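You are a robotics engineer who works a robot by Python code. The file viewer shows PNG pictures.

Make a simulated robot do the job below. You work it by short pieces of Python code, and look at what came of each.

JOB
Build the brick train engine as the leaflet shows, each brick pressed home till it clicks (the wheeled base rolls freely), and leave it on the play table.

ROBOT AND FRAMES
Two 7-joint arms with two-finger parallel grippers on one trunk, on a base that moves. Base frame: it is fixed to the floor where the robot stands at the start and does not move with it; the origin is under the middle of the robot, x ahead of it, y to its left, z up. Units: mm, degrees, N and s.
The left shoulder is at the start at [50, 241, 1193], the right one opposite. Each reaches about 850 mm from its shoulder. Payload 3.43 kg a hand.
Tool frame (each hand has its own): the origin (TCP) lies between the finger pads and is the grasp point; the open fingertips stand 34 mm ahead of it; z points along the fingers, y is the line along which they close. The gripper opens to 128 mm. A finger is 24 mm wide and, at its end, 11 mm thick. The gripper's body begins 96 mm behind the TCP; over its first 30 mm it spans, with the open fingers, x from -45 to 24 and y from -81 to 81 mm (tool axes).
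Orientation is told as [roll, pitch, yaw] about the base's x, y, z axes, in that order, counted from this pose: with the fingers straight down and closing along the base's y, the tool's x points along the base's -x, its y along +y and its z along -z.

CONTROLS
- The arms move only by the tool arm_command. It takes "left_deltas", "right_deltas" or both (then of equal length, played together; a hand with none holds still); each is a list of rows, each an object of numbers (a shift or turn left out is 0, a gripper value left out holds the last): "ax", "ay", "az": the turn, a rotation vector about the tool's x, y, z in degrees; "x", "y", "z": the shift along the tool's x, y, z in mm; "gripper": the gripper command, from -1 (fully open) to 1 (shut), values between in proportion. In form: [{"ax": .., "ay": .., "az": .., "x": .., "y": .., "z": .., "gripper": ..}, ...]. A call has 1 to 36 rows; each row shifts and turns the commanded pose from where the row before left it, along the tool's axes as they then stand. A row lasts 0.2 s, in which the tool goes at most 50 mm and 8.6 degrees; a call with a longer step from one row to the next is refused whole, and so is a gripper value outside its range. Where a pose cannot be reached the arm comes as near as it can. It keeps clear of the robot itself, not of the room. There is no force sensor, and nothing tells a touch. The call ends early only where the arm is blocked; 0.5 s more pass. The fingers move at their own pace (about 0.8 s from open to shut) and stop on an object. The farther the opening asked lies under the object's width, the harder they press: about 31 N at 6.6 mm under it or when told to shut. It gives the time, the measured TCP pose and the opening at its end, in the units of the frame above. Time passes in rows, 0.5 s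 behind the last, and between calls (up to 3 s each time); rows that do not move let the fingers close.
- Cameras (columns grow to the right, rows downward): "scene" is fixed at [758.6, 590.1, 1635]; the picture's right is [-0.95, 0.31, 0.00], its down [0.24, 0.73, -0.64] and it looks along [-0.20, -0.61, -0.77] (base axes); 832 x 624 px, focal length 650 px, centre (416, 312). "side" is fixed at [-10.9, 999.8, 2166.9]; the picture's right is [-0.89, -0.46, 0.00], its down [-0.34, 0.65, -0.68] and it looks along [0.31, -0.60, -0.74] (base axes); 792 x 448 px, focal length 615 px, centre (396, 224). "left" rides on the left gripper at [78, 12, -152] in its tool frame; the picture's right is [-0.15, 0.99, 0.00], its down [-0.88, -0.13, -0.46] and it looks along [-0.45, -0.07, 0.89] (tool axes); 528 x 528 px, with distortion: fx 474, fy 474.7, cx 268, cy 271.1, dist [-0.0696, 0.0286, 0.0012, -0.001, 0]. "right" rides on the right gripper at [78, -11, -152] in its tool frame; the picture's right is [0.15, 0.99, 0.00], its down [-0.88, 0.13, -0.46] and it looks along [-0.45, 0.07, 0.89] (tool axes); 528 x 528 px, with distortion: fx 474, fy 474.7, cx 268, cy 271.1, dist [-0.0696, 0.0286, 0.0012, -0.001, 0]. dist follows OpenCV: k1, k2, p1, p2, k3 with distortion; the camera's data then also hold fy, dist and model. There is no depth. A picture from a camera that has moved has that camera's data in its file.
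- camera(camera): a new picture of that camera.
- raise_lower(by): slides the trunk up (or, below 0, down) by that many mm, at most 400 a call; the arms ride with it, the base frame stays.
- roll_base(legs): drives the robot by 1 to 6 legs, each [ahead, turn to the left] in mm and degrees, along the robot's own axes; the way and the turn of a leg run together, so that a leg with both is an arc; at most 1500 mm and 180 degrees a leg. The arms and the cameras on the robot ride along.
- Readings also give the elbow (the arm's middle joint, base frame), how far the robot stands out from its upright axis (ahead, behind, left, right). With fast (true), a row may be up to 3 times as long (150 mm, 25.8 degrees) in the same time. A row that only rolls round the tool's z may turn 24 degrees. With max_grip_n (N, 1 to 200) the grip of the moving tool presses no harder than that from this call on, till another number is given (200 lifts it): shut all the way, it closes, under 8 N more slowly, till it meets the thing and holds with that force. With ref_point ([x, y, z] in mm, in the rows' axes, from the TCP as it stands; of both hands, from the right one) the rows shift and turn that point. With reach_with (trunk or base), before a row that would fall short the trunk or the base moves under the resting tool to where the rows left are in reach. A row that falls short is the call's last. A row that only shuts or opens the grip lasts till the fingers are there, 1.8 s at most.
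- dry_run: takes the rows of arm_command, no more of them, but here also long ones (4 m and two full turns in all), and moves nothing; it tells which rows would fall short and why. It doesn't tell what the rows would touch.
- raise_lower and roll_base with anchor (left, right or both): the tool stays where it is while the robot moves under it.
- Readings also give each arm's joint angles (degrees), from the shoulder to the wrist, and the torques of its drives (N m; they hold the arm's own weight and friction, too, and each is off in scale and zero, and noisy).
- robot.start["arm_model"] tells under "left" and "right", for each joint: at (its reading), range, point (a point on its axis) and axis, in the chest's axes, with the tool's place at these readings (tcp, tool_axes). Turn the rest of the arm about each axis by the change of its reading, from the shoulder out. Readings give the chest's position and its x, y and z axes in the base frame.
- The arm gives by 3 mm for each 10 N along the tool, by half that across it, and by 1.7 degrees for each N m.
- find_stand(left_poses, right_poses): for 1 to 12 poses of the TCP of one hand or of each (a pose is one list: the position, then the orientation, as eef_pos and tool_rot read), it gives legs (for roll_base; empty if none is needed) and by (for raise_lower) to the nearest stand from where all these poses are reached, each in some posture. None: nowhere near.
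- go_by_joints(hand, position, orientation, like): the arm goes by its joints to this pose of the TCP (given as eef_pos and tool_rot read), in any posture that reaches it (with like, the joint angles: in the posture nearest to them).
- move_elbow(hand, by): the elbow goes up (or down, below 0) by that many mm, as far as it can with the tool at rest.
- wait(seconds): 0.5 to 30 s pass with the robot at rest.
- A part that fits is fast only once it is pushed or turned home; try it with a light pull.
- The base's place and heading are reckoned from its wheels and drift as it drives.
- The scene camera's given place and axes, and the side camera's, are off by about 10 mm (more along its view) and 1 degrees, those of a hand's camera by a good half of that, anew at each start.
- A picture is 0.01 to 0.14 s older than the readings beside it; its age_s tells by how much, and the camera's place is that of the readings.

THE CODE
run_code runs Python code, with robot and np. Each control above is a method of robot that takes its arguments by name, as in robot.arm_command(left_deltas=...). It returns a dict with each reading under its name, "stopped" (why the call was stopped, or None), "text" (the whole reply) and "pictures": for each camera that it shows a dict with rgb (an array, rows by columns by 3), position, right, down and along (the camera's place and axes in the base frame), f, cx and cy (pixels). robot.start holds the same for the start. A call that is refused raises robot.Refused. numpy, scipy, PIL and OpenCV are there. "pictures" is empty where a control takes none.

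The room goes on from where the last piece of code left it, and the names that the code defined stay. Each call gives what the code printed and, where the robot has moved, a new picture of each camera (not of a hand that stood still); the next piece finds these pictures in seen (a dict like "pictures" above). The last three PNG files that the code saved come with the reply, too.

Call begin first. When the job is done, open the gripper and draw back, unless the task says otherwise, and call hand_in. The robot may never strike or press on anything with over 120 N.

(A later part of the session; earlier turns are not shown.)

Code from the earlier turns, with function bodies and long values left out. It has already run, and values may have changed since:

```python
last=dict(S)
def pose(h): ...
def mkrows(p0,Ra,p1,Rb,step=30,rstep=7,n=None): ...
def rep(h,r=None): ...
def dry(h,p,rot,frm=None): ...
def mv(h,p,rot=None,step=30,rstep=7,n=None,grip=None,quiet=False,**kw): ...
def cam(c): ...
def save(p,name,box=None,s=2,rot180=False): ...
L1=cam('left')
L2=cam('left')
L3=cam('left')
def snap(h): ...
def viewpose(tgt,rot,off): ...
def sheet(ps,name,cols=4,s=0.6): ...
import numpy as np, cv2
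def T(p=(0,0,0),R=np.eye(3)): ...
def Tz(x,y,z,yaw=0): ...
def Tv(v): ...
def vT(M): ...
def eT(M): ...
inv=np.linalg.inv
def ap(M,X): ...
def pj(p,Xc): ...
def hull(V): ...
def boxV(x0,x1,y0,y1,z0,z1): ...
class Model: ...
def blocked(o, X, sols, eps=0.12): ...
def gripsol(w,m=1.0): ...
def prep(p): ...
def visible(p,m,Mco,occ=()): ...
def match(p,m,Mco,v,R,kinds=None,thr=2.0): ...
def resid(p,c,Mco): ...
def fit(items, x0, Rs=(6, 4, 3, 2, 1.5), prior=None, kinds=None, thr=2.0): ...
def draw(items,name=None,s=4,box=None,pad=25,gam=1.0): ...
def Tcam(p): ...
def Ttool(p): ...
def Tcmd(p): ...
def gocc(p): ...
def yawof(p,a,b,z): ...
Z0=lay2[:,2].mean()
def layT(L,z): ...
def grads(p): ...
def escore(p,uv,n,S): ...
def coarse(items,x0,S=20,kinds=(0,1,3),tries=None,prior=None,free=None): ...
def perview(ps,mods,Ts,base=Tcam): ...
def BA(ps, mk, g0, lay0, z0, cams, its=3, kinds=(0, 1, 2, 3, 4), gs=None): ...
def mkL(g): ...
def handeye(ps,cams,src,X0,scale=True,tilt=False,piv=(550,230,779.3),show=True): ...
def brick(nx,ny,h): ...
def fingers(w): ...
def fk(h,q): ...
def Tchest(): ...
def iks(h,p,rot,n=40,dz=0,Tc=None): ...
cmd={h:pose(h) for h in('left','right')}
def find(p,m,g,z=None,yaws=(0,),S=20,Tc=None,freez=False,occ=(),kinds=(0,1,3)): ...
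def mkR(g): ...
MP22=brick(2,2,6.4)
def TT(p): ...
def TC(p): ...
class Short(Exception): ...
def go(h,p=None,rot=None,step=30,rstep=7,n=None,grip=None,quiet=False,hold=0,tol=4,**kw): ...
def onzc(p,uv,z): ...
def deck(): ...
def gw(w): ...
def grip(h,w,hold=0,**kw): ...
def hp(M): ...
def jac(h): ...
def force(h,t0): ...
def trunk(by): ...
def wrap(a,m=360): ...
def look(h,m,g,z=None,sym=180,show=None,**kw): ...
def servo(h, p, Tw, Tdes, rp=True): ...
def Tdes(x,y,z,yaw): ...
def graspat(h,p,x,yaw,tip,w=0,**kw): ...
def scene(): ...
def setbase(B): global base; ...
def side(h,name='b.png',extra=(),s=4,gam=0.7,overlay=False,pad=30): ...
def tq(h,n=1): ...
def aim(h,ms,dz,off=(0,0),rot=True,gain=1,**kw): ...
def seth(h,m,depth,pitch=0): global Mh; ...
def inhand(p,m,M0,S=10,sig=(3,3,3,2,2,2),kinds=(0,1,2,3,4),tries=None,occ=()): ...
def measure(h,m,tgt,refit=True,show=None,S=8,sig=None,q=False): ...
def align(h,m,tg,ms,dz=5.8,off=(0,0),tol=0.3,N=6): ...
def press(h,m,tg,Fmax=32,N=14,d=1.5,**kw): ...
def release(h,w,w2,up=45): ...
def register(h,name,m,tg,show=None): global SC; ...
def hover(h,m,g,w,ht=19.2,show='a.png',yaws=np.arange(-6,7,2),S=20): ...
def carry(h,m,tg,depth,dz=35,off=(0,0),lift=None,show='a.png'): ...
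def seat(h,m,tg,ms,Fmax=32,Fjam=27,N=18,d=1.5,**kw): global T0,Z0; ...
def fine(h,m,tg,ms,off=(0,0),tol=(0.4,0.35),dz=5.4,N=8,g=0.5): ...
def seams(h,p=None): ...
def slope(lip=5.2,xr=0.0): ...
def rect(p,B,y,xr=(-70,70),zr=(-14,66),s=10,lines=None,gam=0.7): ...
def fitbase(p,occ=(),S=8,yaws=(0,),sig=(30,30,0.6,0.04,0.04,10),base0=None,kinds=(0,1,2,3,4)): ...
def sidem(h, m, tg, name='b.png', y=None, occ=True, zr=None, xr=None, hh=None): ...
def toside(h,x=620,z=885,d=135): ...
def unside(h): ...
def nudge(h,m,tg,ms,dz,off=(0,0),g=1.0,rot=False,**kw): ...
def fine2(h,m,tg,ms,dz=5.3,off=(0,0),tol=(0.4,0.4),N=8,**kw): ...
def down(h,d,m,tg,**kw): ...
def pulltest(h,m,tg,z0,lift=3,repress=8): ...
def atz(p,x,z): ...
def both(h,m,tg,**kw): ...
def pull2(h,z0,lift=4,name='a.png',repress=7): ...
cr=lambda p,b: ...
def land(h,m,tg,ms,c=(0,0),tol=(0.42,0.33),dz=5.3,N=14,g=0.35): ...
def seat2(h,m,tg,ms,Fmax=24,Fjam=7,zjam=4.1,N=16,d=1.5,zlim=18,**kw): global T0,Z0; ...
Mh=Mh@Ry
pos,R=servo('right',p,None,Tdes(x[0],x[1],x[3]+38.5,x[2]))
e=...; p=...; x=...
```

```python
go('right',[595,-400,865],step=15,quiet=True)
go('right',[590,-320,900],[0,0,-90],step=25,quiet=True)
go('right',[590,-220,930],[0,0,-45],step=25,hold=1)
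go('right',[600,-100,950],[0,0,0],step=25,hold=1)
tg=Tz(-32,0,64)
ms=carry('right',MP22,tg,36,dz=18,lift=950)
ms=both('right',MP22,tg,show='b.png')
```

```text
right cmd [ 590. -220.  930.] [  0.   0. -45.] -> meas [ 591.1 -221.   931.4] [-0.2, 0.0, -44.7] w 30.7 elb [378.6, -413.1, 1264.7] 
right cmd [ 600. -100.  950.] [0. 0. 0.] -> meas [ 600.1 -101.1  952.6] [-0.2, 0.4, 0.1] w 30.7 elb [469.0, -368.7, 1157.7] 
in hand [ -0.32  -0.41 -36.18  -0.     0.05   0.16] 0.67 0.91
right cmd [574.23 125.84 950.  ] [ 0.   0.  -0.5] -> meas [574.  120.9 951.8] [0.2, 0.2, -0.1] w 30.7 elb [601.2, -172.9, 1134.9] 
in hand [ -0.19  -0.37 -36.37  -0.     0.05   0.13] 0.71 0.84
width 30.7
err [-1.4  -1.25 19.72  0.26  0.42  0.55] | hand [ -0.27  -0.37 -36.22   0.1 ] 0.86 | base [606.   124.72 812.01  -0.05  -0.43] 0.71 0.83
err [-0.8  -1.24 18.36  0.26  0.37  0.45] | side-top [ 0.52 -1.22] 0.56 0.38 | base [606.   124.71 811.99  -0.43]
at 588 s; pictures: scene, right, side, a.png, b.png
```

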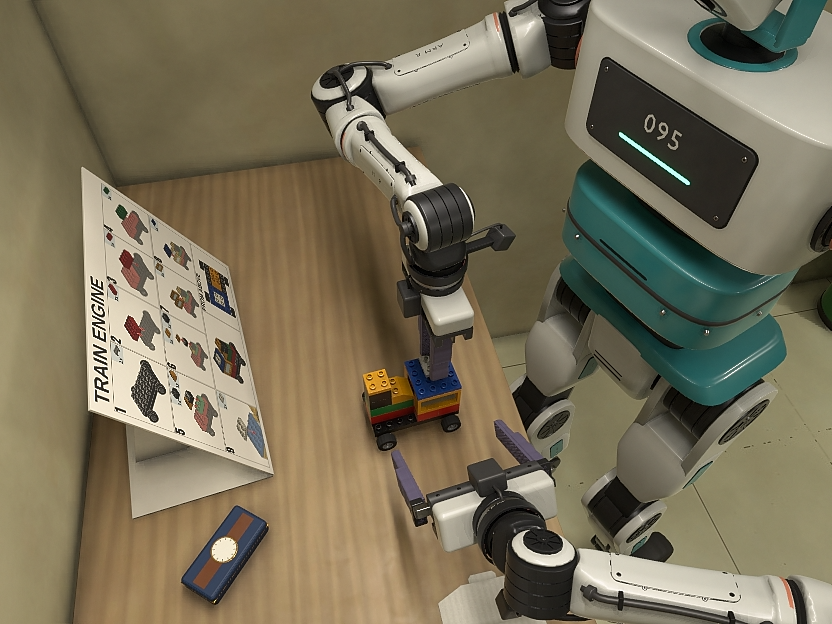

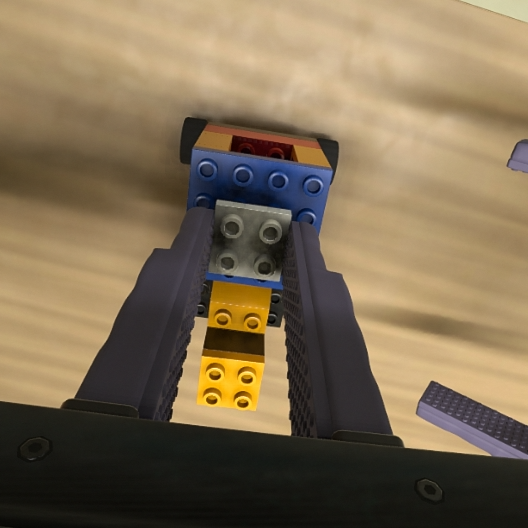

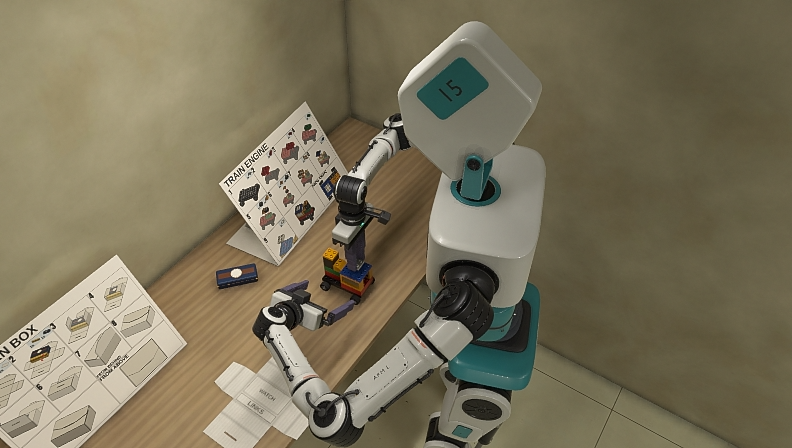

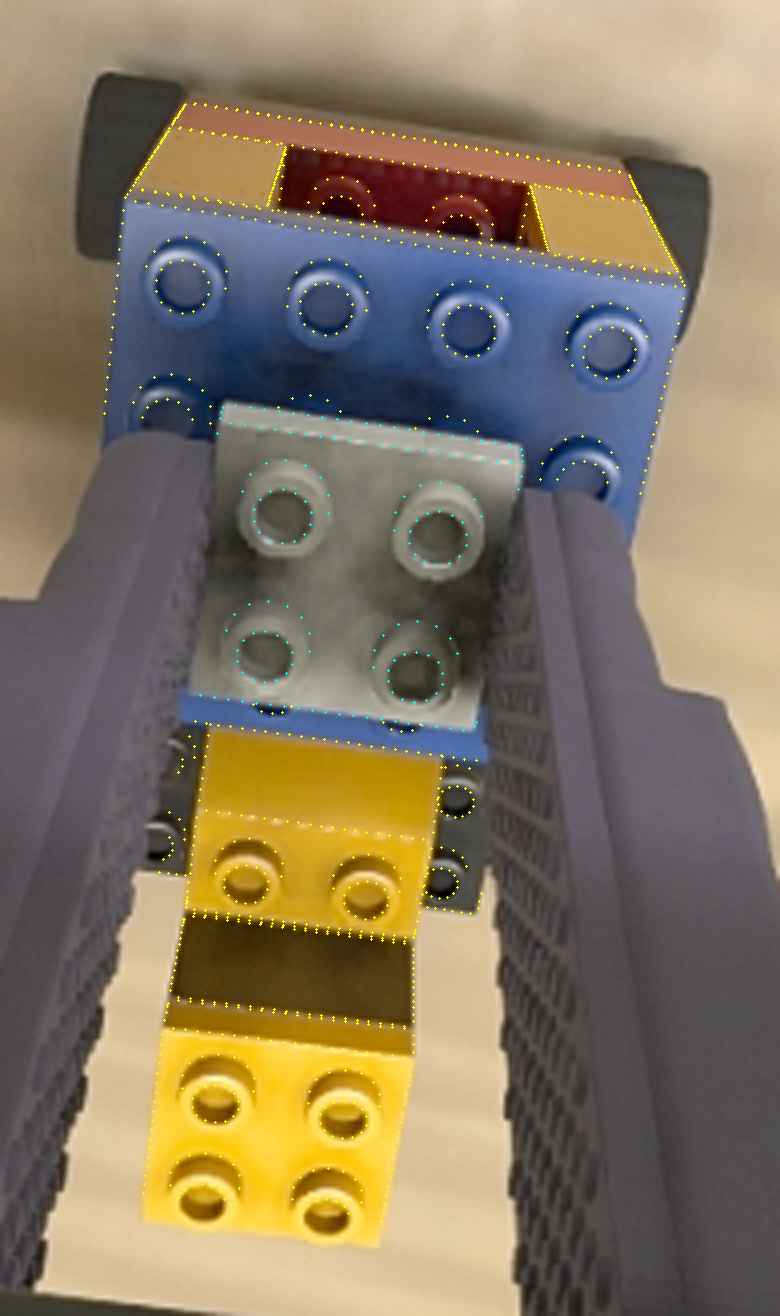

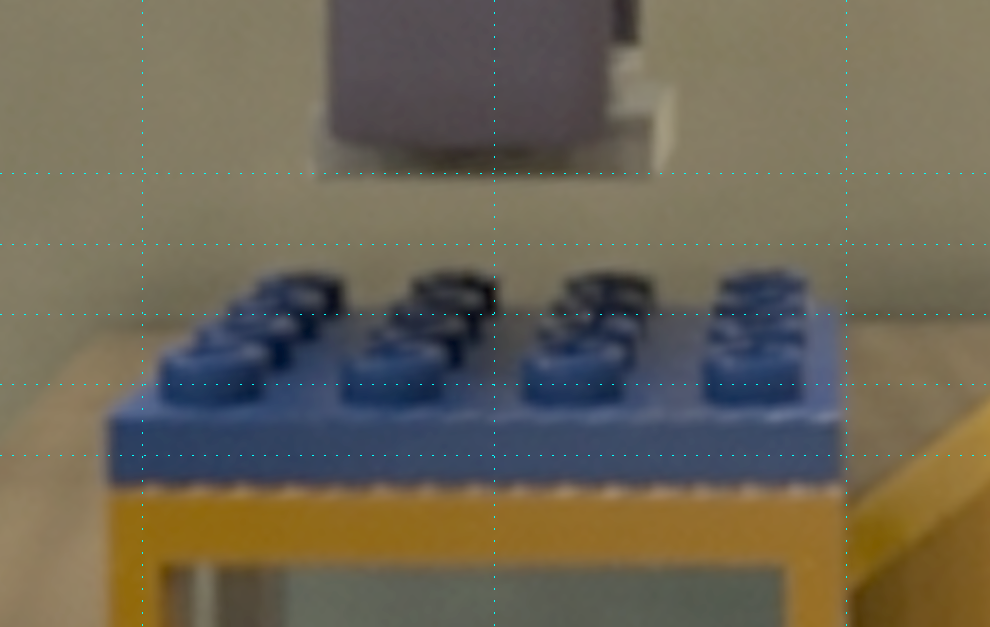

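```python
Mh=Mh@Tz(0.4,0,-1.0)
ms=both('right',MP22,tg)
ms=nudge('right',MP22,tg,ms,11,rot=True)
ms=nudge('right',MP22,tg,ms,7.5,rot=True,g=0.6,show='a.png')
print(ms['ok'],eT(Mh))
```

```text
err [-0.81 -1.23 18.35  0.26  0.37  0.46] | side-top [ 0.12 -0.23] 0.54 0.38 | base [606.01 124.72 812.    -0.44]
err [-0.06 -0.01 11.53  0.12 -0.09 -0.03] | side-top [-0.04 -0.24] 0.56 0.39 | base [606.35 125.06 812.27  -0.42]
err [ 0.04  0.16  9.43  0.11 -0.12 -0.02] | side-top [ 0.1  -0.26] 0.56 0.34 | base [606.86 125.33 812.41  -0.41]
True [ -0.21  -0.37  37.37 180.    -0.05 179.87]
at 589 s; pictures: scene, right, side, a.png
```

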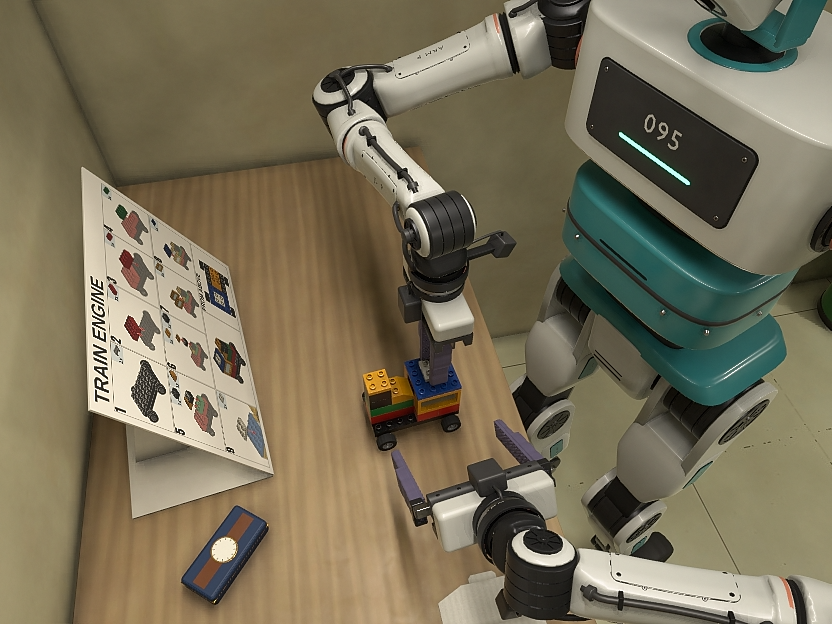

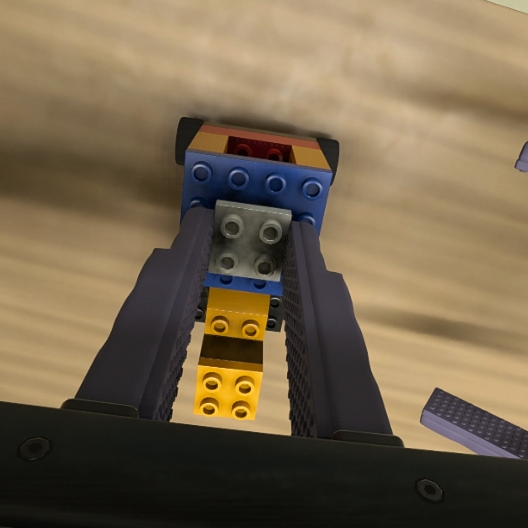

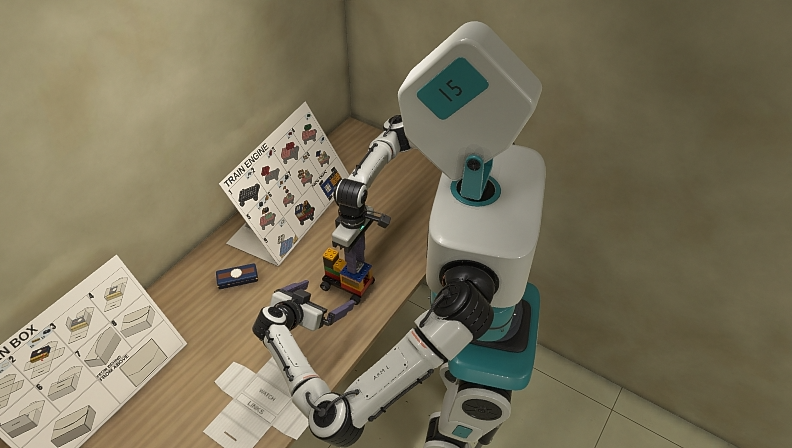

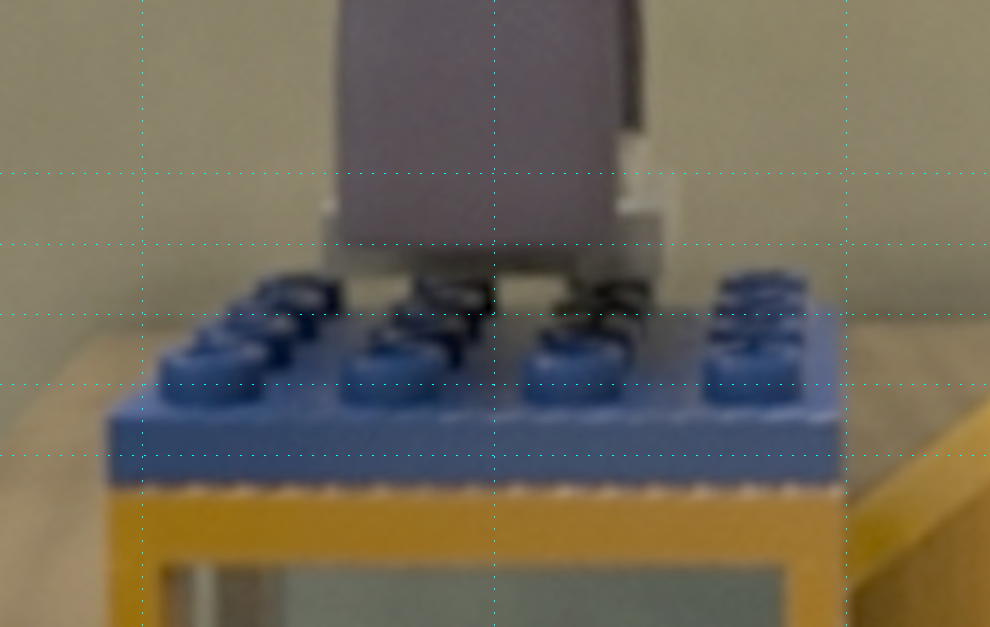

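```python
ms,ok=land('right',MP22,tg,ms,(0,0),dz=5.5);print(ok)
import os
print([f for f in os.listdir('.') if f.endswith('.png')])
pics={k:v for k,v in list(globals().items()) if isinstance(v,dict) and 'rgb' in v}
for k,v in pics.items(): print(k,np.round(v['position']),np.round(v['along'],2))
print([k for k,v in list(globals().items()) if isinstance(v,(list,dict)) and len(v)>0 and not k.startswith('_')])
```

```text
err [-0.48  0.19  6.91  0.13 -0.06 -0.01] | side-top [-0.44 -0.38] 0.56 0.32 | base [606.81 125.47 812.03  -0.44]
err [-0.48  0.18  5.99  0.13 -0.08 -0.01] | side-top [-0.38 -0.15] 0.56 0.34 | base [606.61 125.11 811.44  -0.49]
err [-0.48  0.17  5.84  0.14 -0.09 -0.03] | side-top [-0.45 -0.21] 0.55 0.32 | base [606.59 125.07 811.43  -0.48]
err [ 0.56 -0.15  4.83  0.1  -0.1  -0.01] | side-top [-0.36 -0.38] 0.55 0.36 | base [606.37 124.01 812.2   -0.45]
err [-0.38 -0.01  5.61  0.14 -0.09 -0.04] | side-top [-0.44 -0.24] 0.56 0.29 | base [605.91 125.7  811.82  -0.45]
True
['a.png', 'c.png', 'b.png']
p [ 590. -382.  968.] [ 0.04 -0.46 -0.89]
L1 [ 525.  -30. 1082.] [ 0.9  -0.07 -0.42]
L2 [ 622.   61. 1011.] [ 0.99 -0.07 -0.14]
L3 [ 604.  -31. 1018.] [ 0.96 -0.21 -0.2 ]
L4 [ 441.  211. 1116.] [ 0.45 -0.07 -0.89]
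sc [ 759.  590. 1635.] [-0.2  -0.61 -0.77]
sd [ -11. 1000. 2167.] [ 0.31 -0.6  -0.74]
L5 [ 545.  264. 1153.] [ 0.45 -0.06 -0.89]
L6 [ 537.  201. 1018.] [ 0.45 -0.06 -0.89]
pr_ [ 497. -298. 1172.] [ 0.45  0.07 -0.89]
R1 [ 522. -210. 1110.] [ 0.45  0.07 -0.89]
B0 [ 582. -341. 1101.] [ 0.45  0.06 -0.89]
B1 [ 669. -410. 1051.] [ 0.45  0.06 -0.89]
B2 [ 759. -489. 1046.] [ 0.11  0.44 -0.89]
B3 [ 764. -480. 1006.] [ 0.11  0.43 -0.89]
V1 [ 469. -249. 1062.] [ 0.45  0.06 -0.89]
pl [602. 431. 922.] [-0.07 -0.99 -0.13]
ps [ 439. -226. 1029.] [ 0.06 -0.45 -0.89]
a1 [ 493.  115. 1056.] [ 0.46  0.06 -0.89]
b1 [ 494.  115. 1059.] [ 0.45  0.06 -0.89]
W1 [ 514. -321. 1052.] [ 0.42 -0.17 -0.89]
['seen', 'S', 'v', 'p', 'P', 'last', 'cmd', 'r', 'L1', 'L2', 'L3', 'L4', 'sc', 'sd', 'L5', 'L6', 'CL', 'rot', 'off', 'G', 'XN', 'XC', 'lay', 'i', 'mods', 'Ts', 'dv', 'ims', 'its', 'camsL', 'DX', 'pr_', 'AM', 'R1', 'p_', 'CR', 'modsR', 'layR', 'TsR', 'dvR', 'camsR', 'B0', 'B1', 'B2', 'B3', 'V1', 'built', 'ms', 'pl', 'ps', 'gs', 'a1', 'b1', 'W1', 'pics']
at 592 s; pictures: scene, right, side
```

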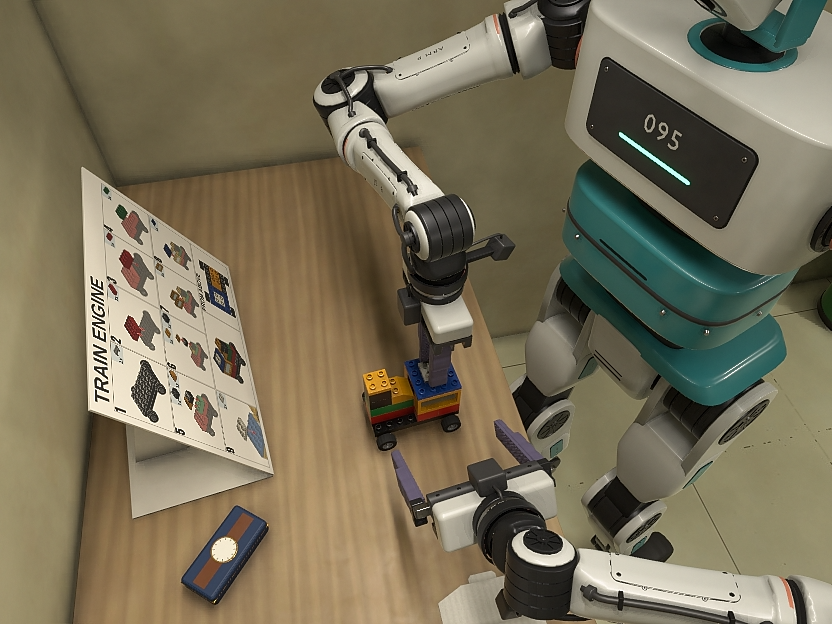

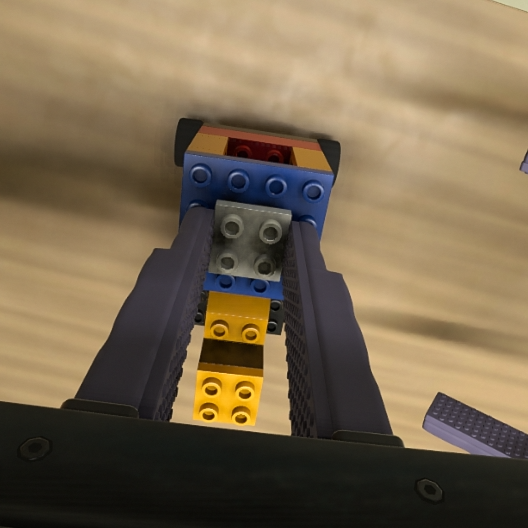

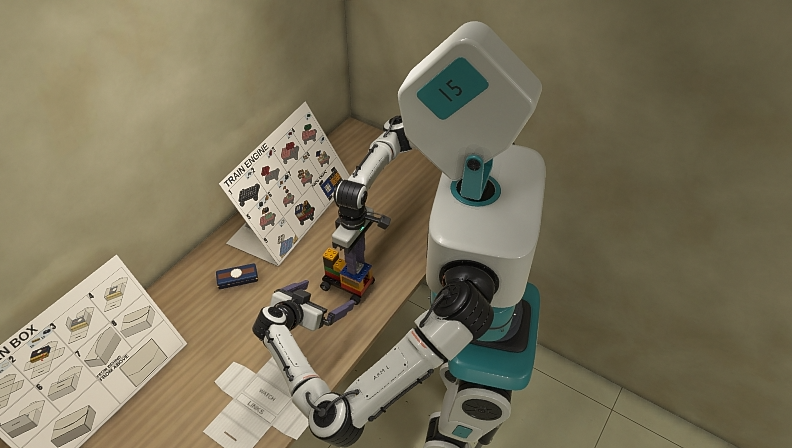

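```python
from PIL import Image
for nm,P_ in (('a.png',L1),('b.png',L2),('c.png',L3)):
    Image.fromarray(np.ascontiguousarray(P_['rgb'][::-1,::-1])).resize((1320,1320),Image.LANCZOS).save(nm)
```

```text
at 592 s; pictures: a.png, b.png, c.png
```

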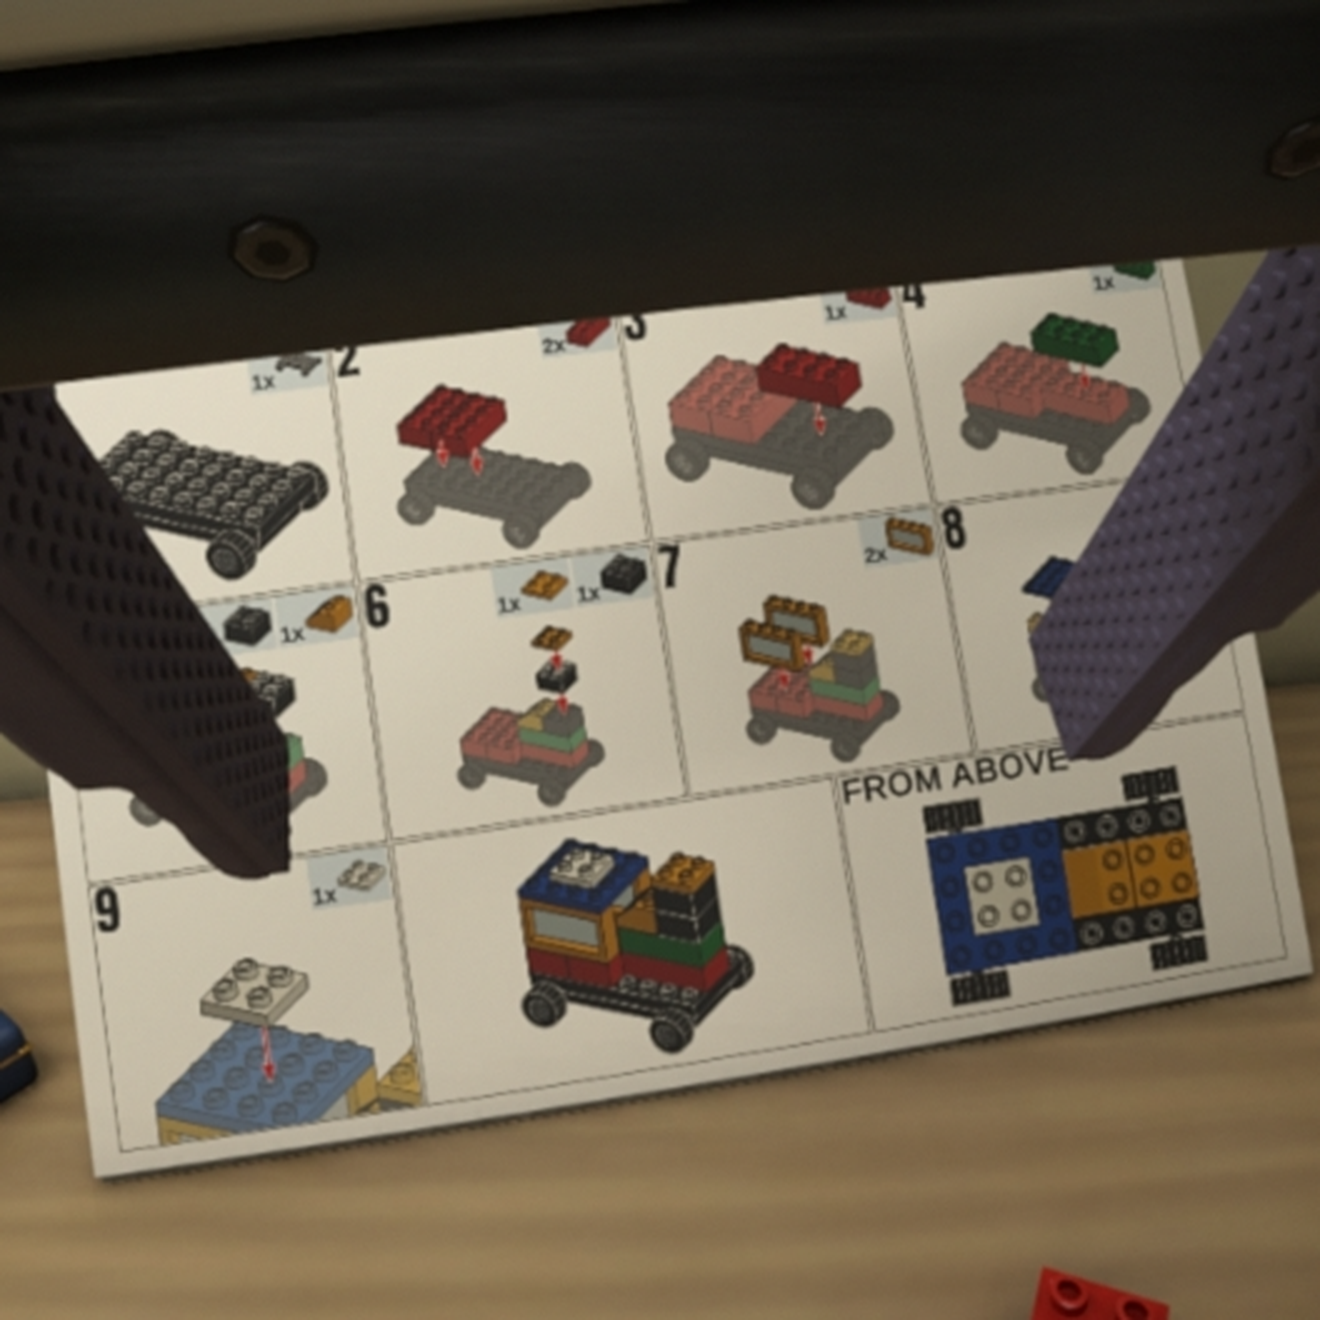

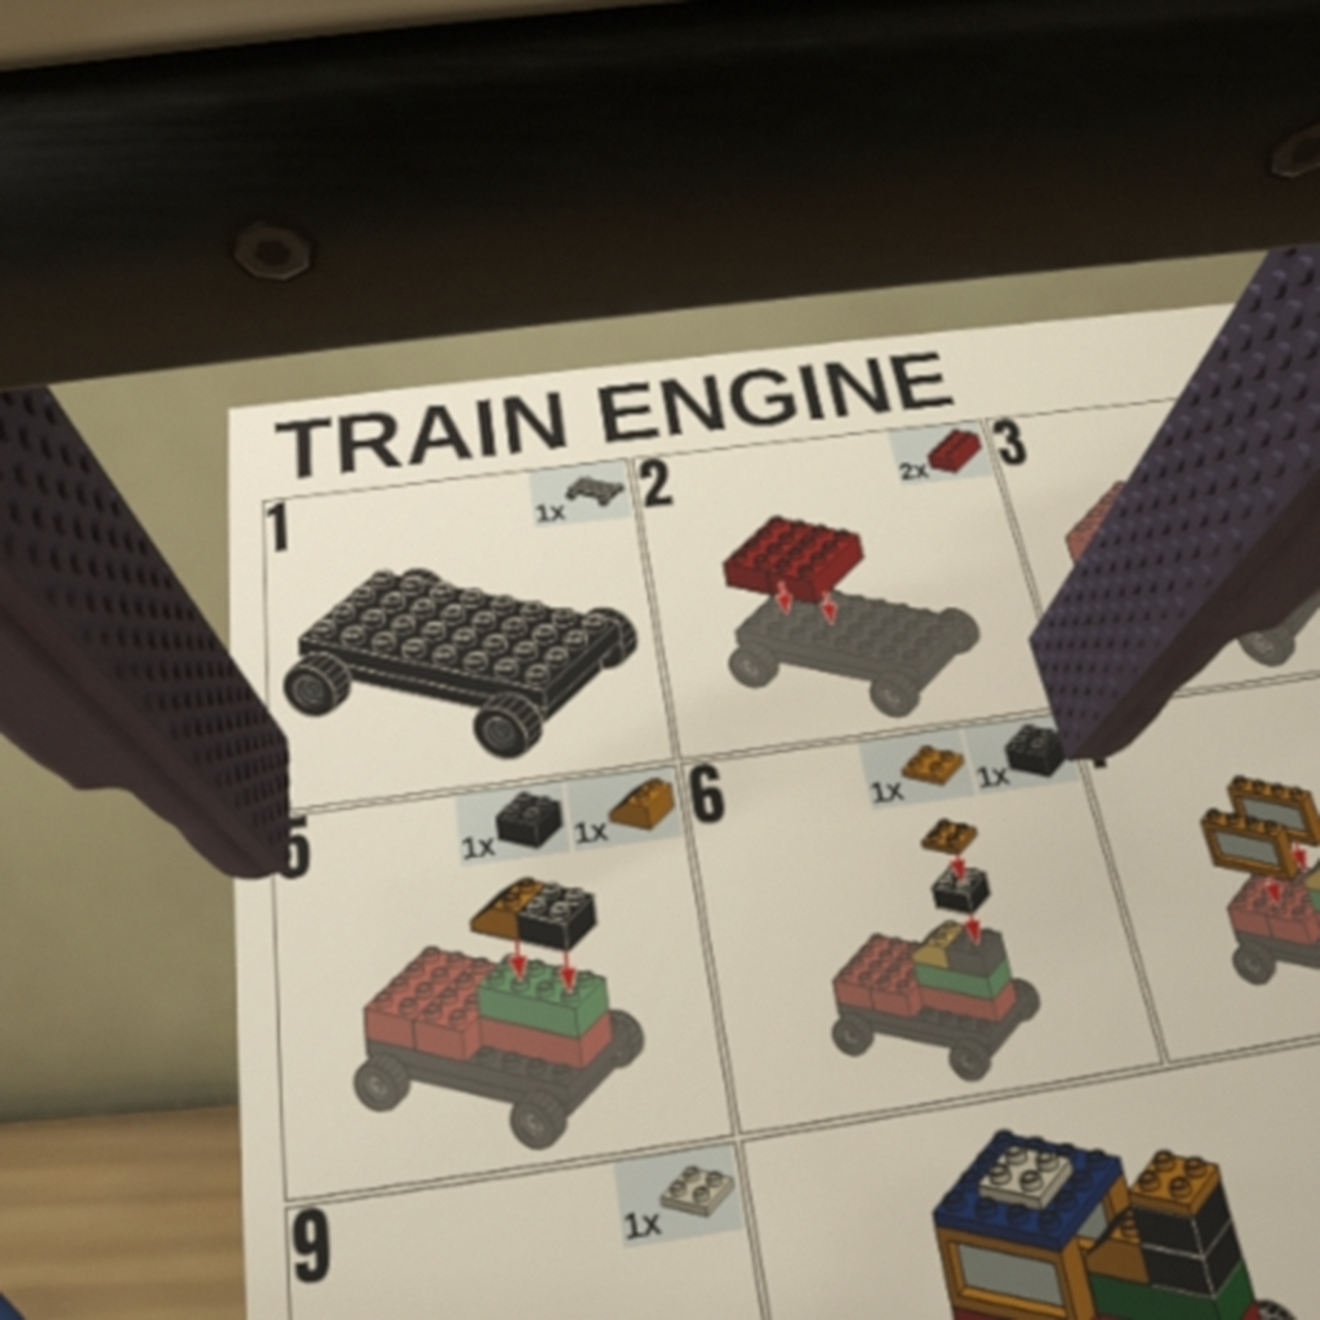

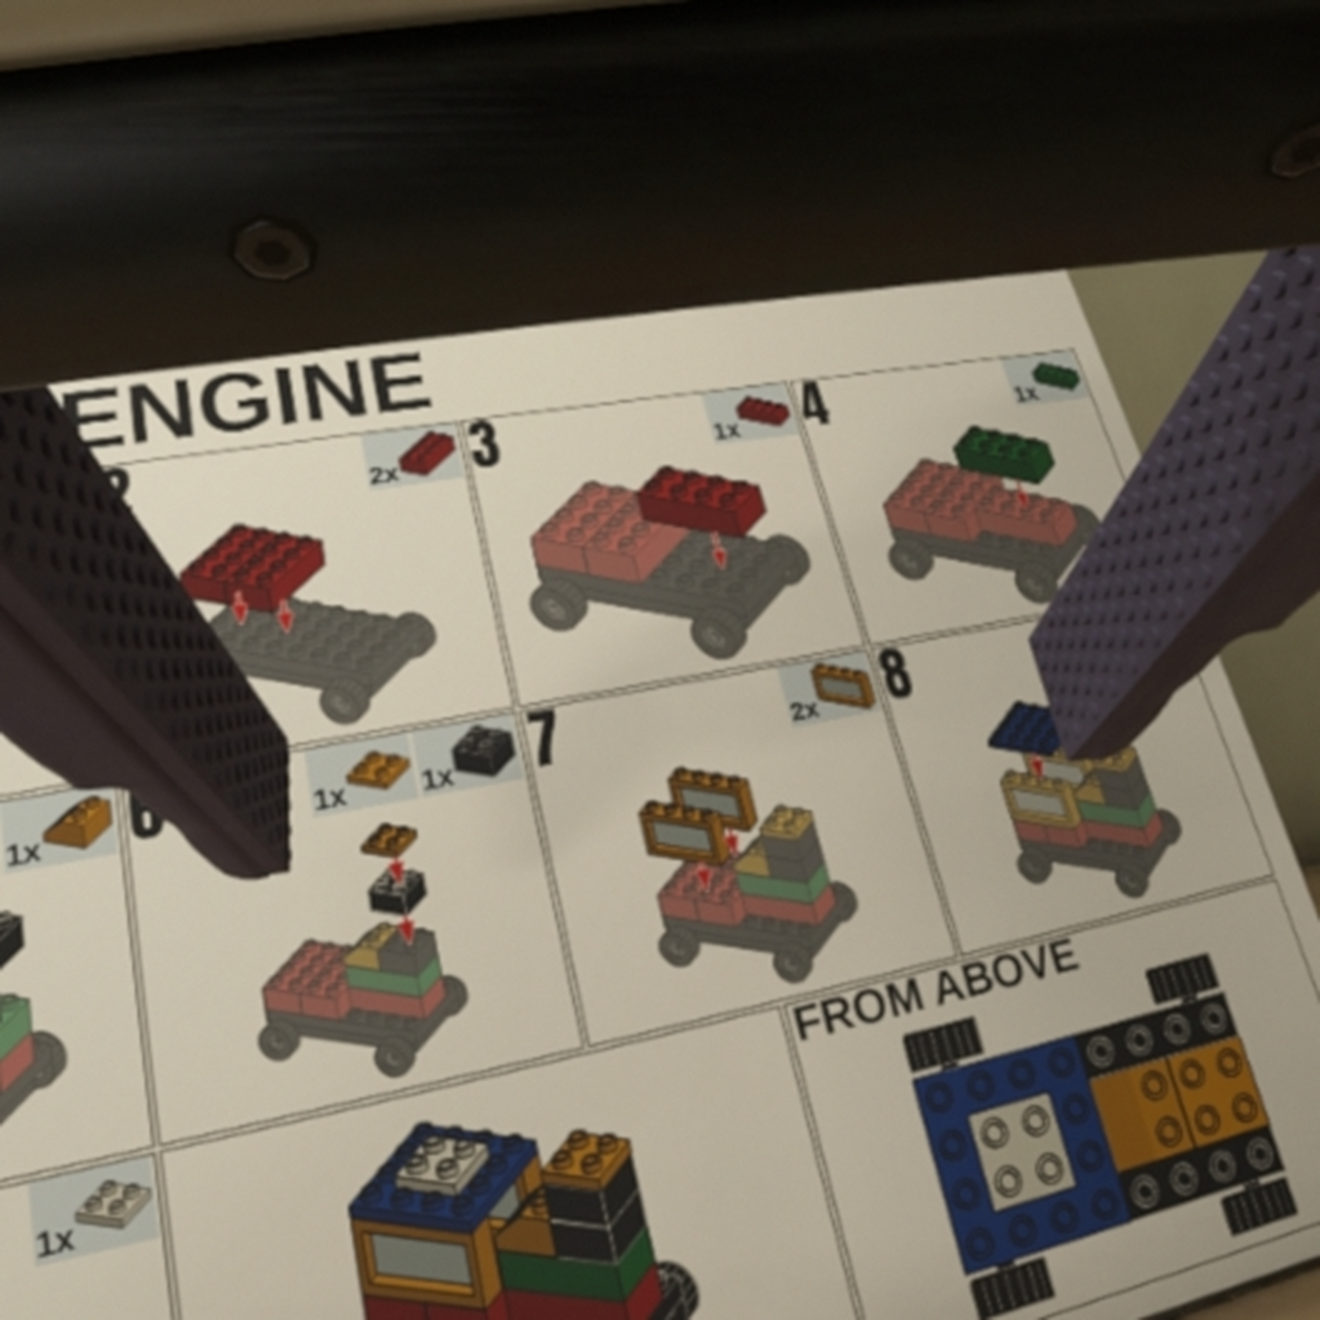

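```python
ms=both('right',MP22,tg)
ms,ok=seat2('right',MP22,tg,ms,Fmax=16,Fjam=7,zjam=4.1,show='a.png')
print(ok,Z0,cmd['right'][0],last['right_width'])
```

```text
err [-0.37 -0.    5.64  0.13 -0.09 -0.04] | side-top [-0.42 -0.22] 0.55 0.27 | base [605.92 125.7  811.8   -0.45]
cmd z 915.0 F [-0.03  0.44  1.58] err [-0.27  1.1   4.07  0.13 -0.12 -0.  ] | side-top [-0.58 -0.22] 0.54 0.31 | base [605.63 124.87 812.39  -0.45]
cmd z 913.5 F [ 0.12 -0.01  6.19] err [-0.07  1.1   3.98  0.15 -0.2   0.01] | side-top [-0.37 -0.31] 0.54 0.31 | base [608.39 124.55 811.92  -0.51]
cmd z 912.0 F [-0.02  1.26  7.43] err [-0.09  1.08  3.93  0.21 -0.2   0.01] | side-top [-0.38 -0.35] 0.54 0.29 | base [608.25 124.56 811.93  -0.51]
cmd z 910.5 F [-0.16 -1.72 12.56] err [-0.05  1.09  3.98  0.1  -0.3  -0.  ] | side-top [-0.35 -0.28] 0.56 0.32 | base [608.63 124.57 811.96  -0.45]
cmd z 909.0 F [ 0.05  0.18 14.89] err [-0.09  1.09  3.98  0.12 -0.28  0.01] | side-top [-0.38 -0.29] 0.54 0.30 | base [608.68 124.62 811.86  -0.4 ]
cmd z 907.5 F [-0.05 -1.13 19.66] err [-0.05  1.08  4.05  0.12 -0.3   0.01] | side-top [-0.35 -0.21] 0.57 0.27 | base [608.26 125.11 812.22  -0.36]
False 910.8875576614186 [575.19 126.88 907.53] 30.7
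at 595 s; pictures: scene, side, a.png
```

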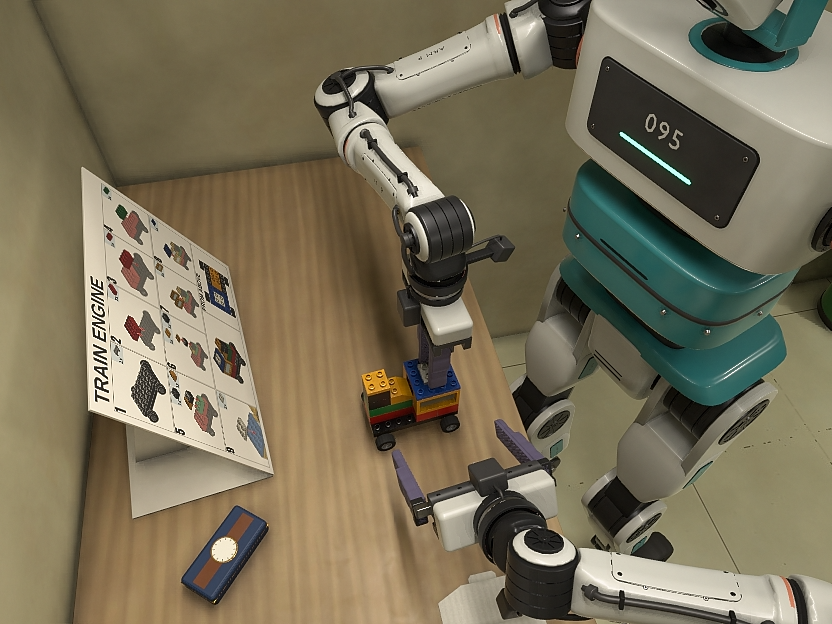

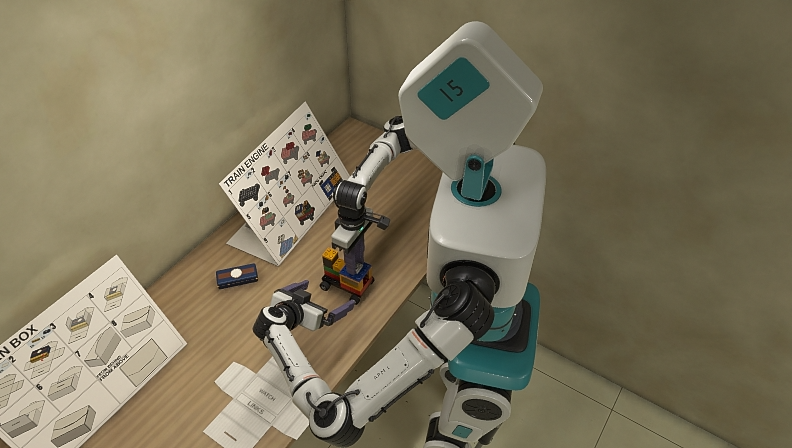

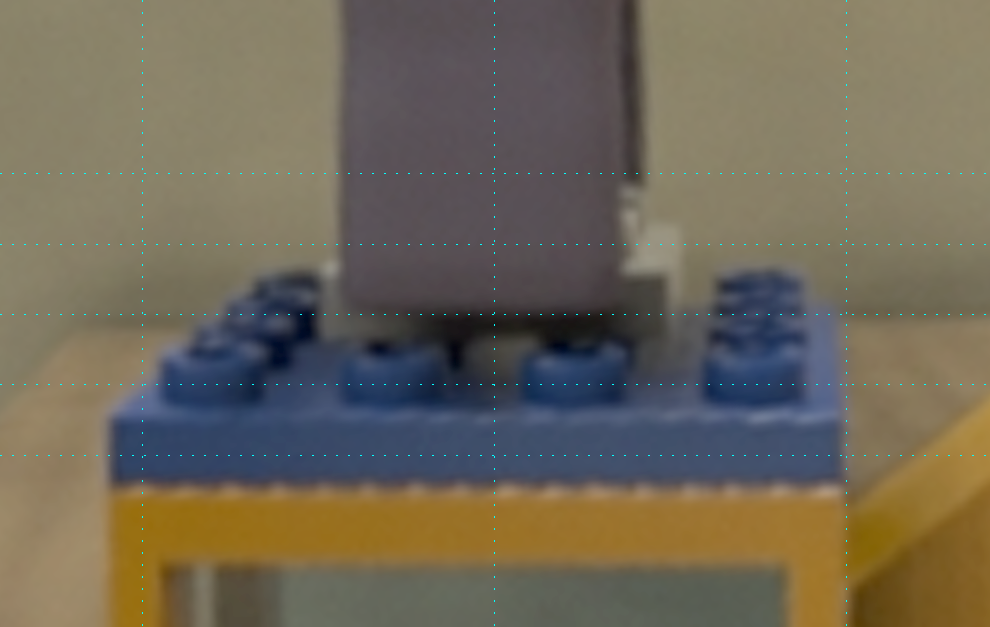

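```python
go('right',[cmd['right'][0][0],cmd['right'][0][1],Z0+4.5],step=2,hold=1,quiet=True,tol=9)
go('right',cmd['right'][0]+[0,-0.8,2.0],step=2,hold=1,quiet=True,tol=9)
Mh=Mh@Tz(-0.3,0,0.3)
ms=both('right',MP22,tg);print(cmd['right'][0])
ms,ok=land('right',MP22,tg,ms,(0,0),dz=5.2);print(ok,cmd['right'][0])
```

```text
err [-0.16  0.31  6.4   0.14 -0.13 -0.05] | side-top [ 0.07 -0.58] 0.55 0.30 | base [607.75 125.01 812.09  -0.4 ]
[575.19 126.08 917.39]
err [-0.22  0.46  6.37  0.14 -0.14 -0.05] | side-top [-0.05 -0.63] 0.54 0.35 | base [607.73 124.96 812.07  -0.4 ]
err [-0.24  0.5   5.53  0.09 -0.12 -0.04] | side-top [-0.07 -0.52] 0.52 0.27 | base [606.84 124.42 811.88  -0.45]
err [ 0.67  0.17  5.42  0.14 -0.1  -0.02] | side-top [-0.04 -0.56] 0.54 0.29 | base [606.87 124.74 811.37  -0.43]
err [ 0.56 -0.82  5.74  0.14 -0.14 -0.04] | side-top [ 0.02 -0.46] 0.55 0.30 | base [607.45 124.68 811.92  -0.43]
err [ 0.43 -0.83  5.69  0.13 -0.12 -0.06] | side-top [-0.03 -0.38] 0.53 0.34 | base [607.49 124.7  811.94  -0.42]
err [-0.34  0.56  4.45  0.09 -0.14 -0.03] | side-top [-0.1  -0.55] 0.54 0.33 | base [607.16 123.88 812.38  -0.41]
err [-0.76 -0.48  4.52  0.14 -0.12 -0.05] | side-top [-0.19 -0.5 ] 0.53 0.42 | base [606.82 125.24 812.12  -0.41]
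err [-0.51  0.42  4.31  0.12 -0.1  -0.04] | side-top [-0.14 -0.53] 0.55 0.30 | base [608.18 125.27 811.65  -0.45]
err [-0.36  0.51  5.39  0.18 -0.14 -0.02] | side-top [-0.06 -0.56] 0.53 0.30 | base [606.59 124.91 812.23  -0.43]
err [-0.52 -0.45  5.47  0.15 -0.12 -0.01] | side-top [-0.06 -0.55] 0.53 0.24 | base [606.03 124.89 811.56  -0.44]
err [-0.49  0.41  5.21  0.15 -0.1  -0.04] | side-top [-0.13 -0.61] 0.53 0.32 | base [607.17 125.08 811.78  -0.44]
err [-0.35  0.52  5.32  0.16 -0.13 -0.02] | side-top [-0.09 -0.65] 0.53 0.28 | base [607.11 125.05 811.79  -0.46]
err [ 0.18 -0.48  4.67  0.1  -0.13 -0.04] | side-top [-0.05 -0.6 ] 0.54 0.33 | base [606.64 124.23 811.92  -0.42]
err [ 0.24 -0.31  4.79  0.1  -0.14 -0.04] | side-top [-0.12 -0.69] 0.54 0.35 | base [606.63 124.16 811.91  -0.43]
True [575.93 125.79 916.37]
at 604 s; pictures: scene, side
```

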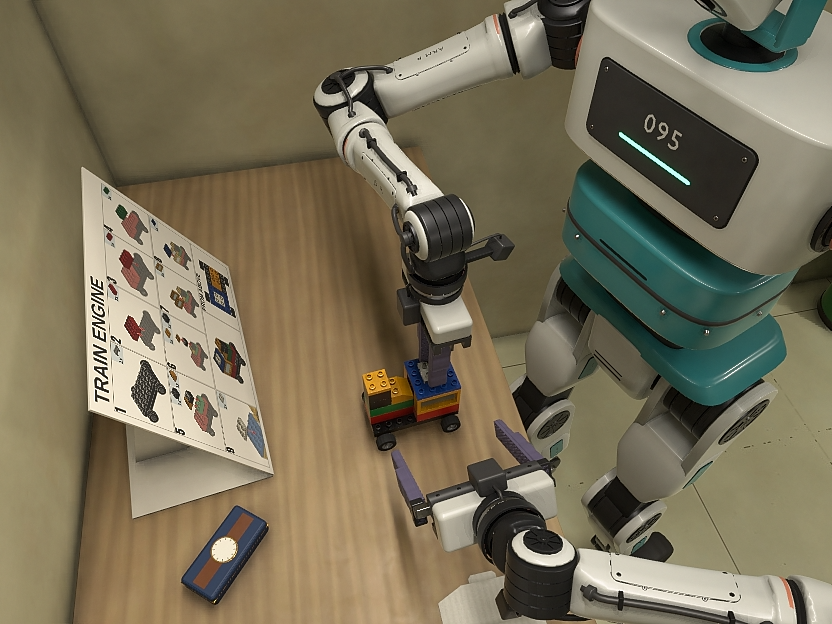

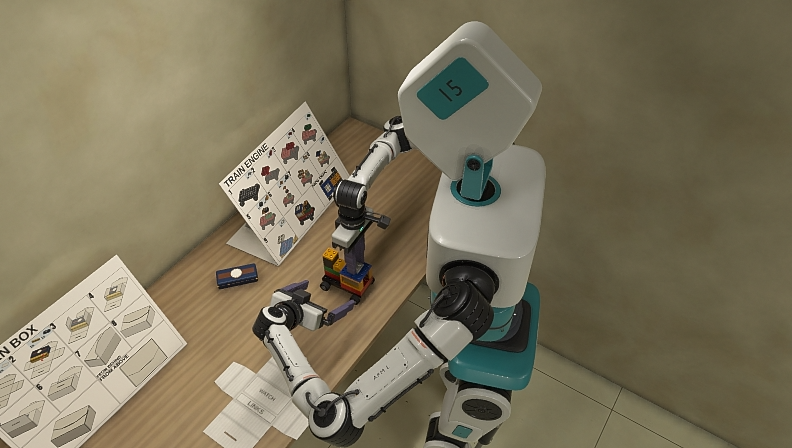

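```python
ms,ok=seat2('right',MP22,tg,ms,Fmax=16,Fjam=6,zjam=3.8,show='a.png')
print(ok,Z0,cmd['right'][0],last['right_width'])
```

```text
cmd z 914.9 F [-0.32 -0.03  1.5 ] err [ 0.09 -0.26  3.89  0.1  -0.11 -0.03] | side-top [-0.09 -0.55] 0.55 0.30 | base [606.58 124.88 811.26  -0.44]
cmd z 913.4 F [-0.5  -0.18  4.5 ] err [-0.41  0.14  3.29  0.18 -0.2  -0.16] | side-top [-0.1 -0.5] 0.54 0.35 | base [607.93 124.69 812.1   -0.21]
cmd z 911.9 F [-0.27 -0.57  5.02] err [-0.35  0.15  3.15  0.13 -0.22 -0.17] | side-top [-0.05 -0.55] 0.54 0.33 | base [608.16 124.67 812.07  -0.2 ]
cmd z 910.4 F [ 0.16 -2.01  9.38] err [-0.47  0.16  2.78  0.15 -0.27 -0.17] | side-top [-0.19 -0.55] 0.55 0.28 | base [607.63 125.04 812.28  -0.14]
cmd z 908.9 F [-0.53 -1.48 11.02] err [-0.25  0.18  2.24  0.08 -0.3  -0.14] | side-top [ 0.04 -0.15] 0.55 0.29 | base [607.64 124.88 811.7   -0.23]
cmd z 907.4 F [-0.92 -1.18 10.91] err [-0.37  0.18  2.35  0.02 -0.24 -0.15] | side-top [-0.07  0.96] 0.57 0.29 | base [607.08 123.94 812.71  -0.2 ]
cmd z 905.9 F [-0.77 -2.61 14.88] err [-0.34  0.17  2.37  0.02 -0.23 -0.16] | side-top [-0.05  1.01] 0.56 0.31 | base [606.93 123.95 812.73  -0.2 ]
cmd z 904.4 F [ 0.37 -2.15 16.35] err [-0.3   0.18  2.38  0.01 -0.24 -0.15] | side-top [-0.01  1.01] 0.56 0.31 | base [606.64 124.   812.73  -0.2 ]
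False 911.5827985008071 [575.93 125.79 904.37] 30.7
at 609 s; pictures: scene, right, side, a.png
```

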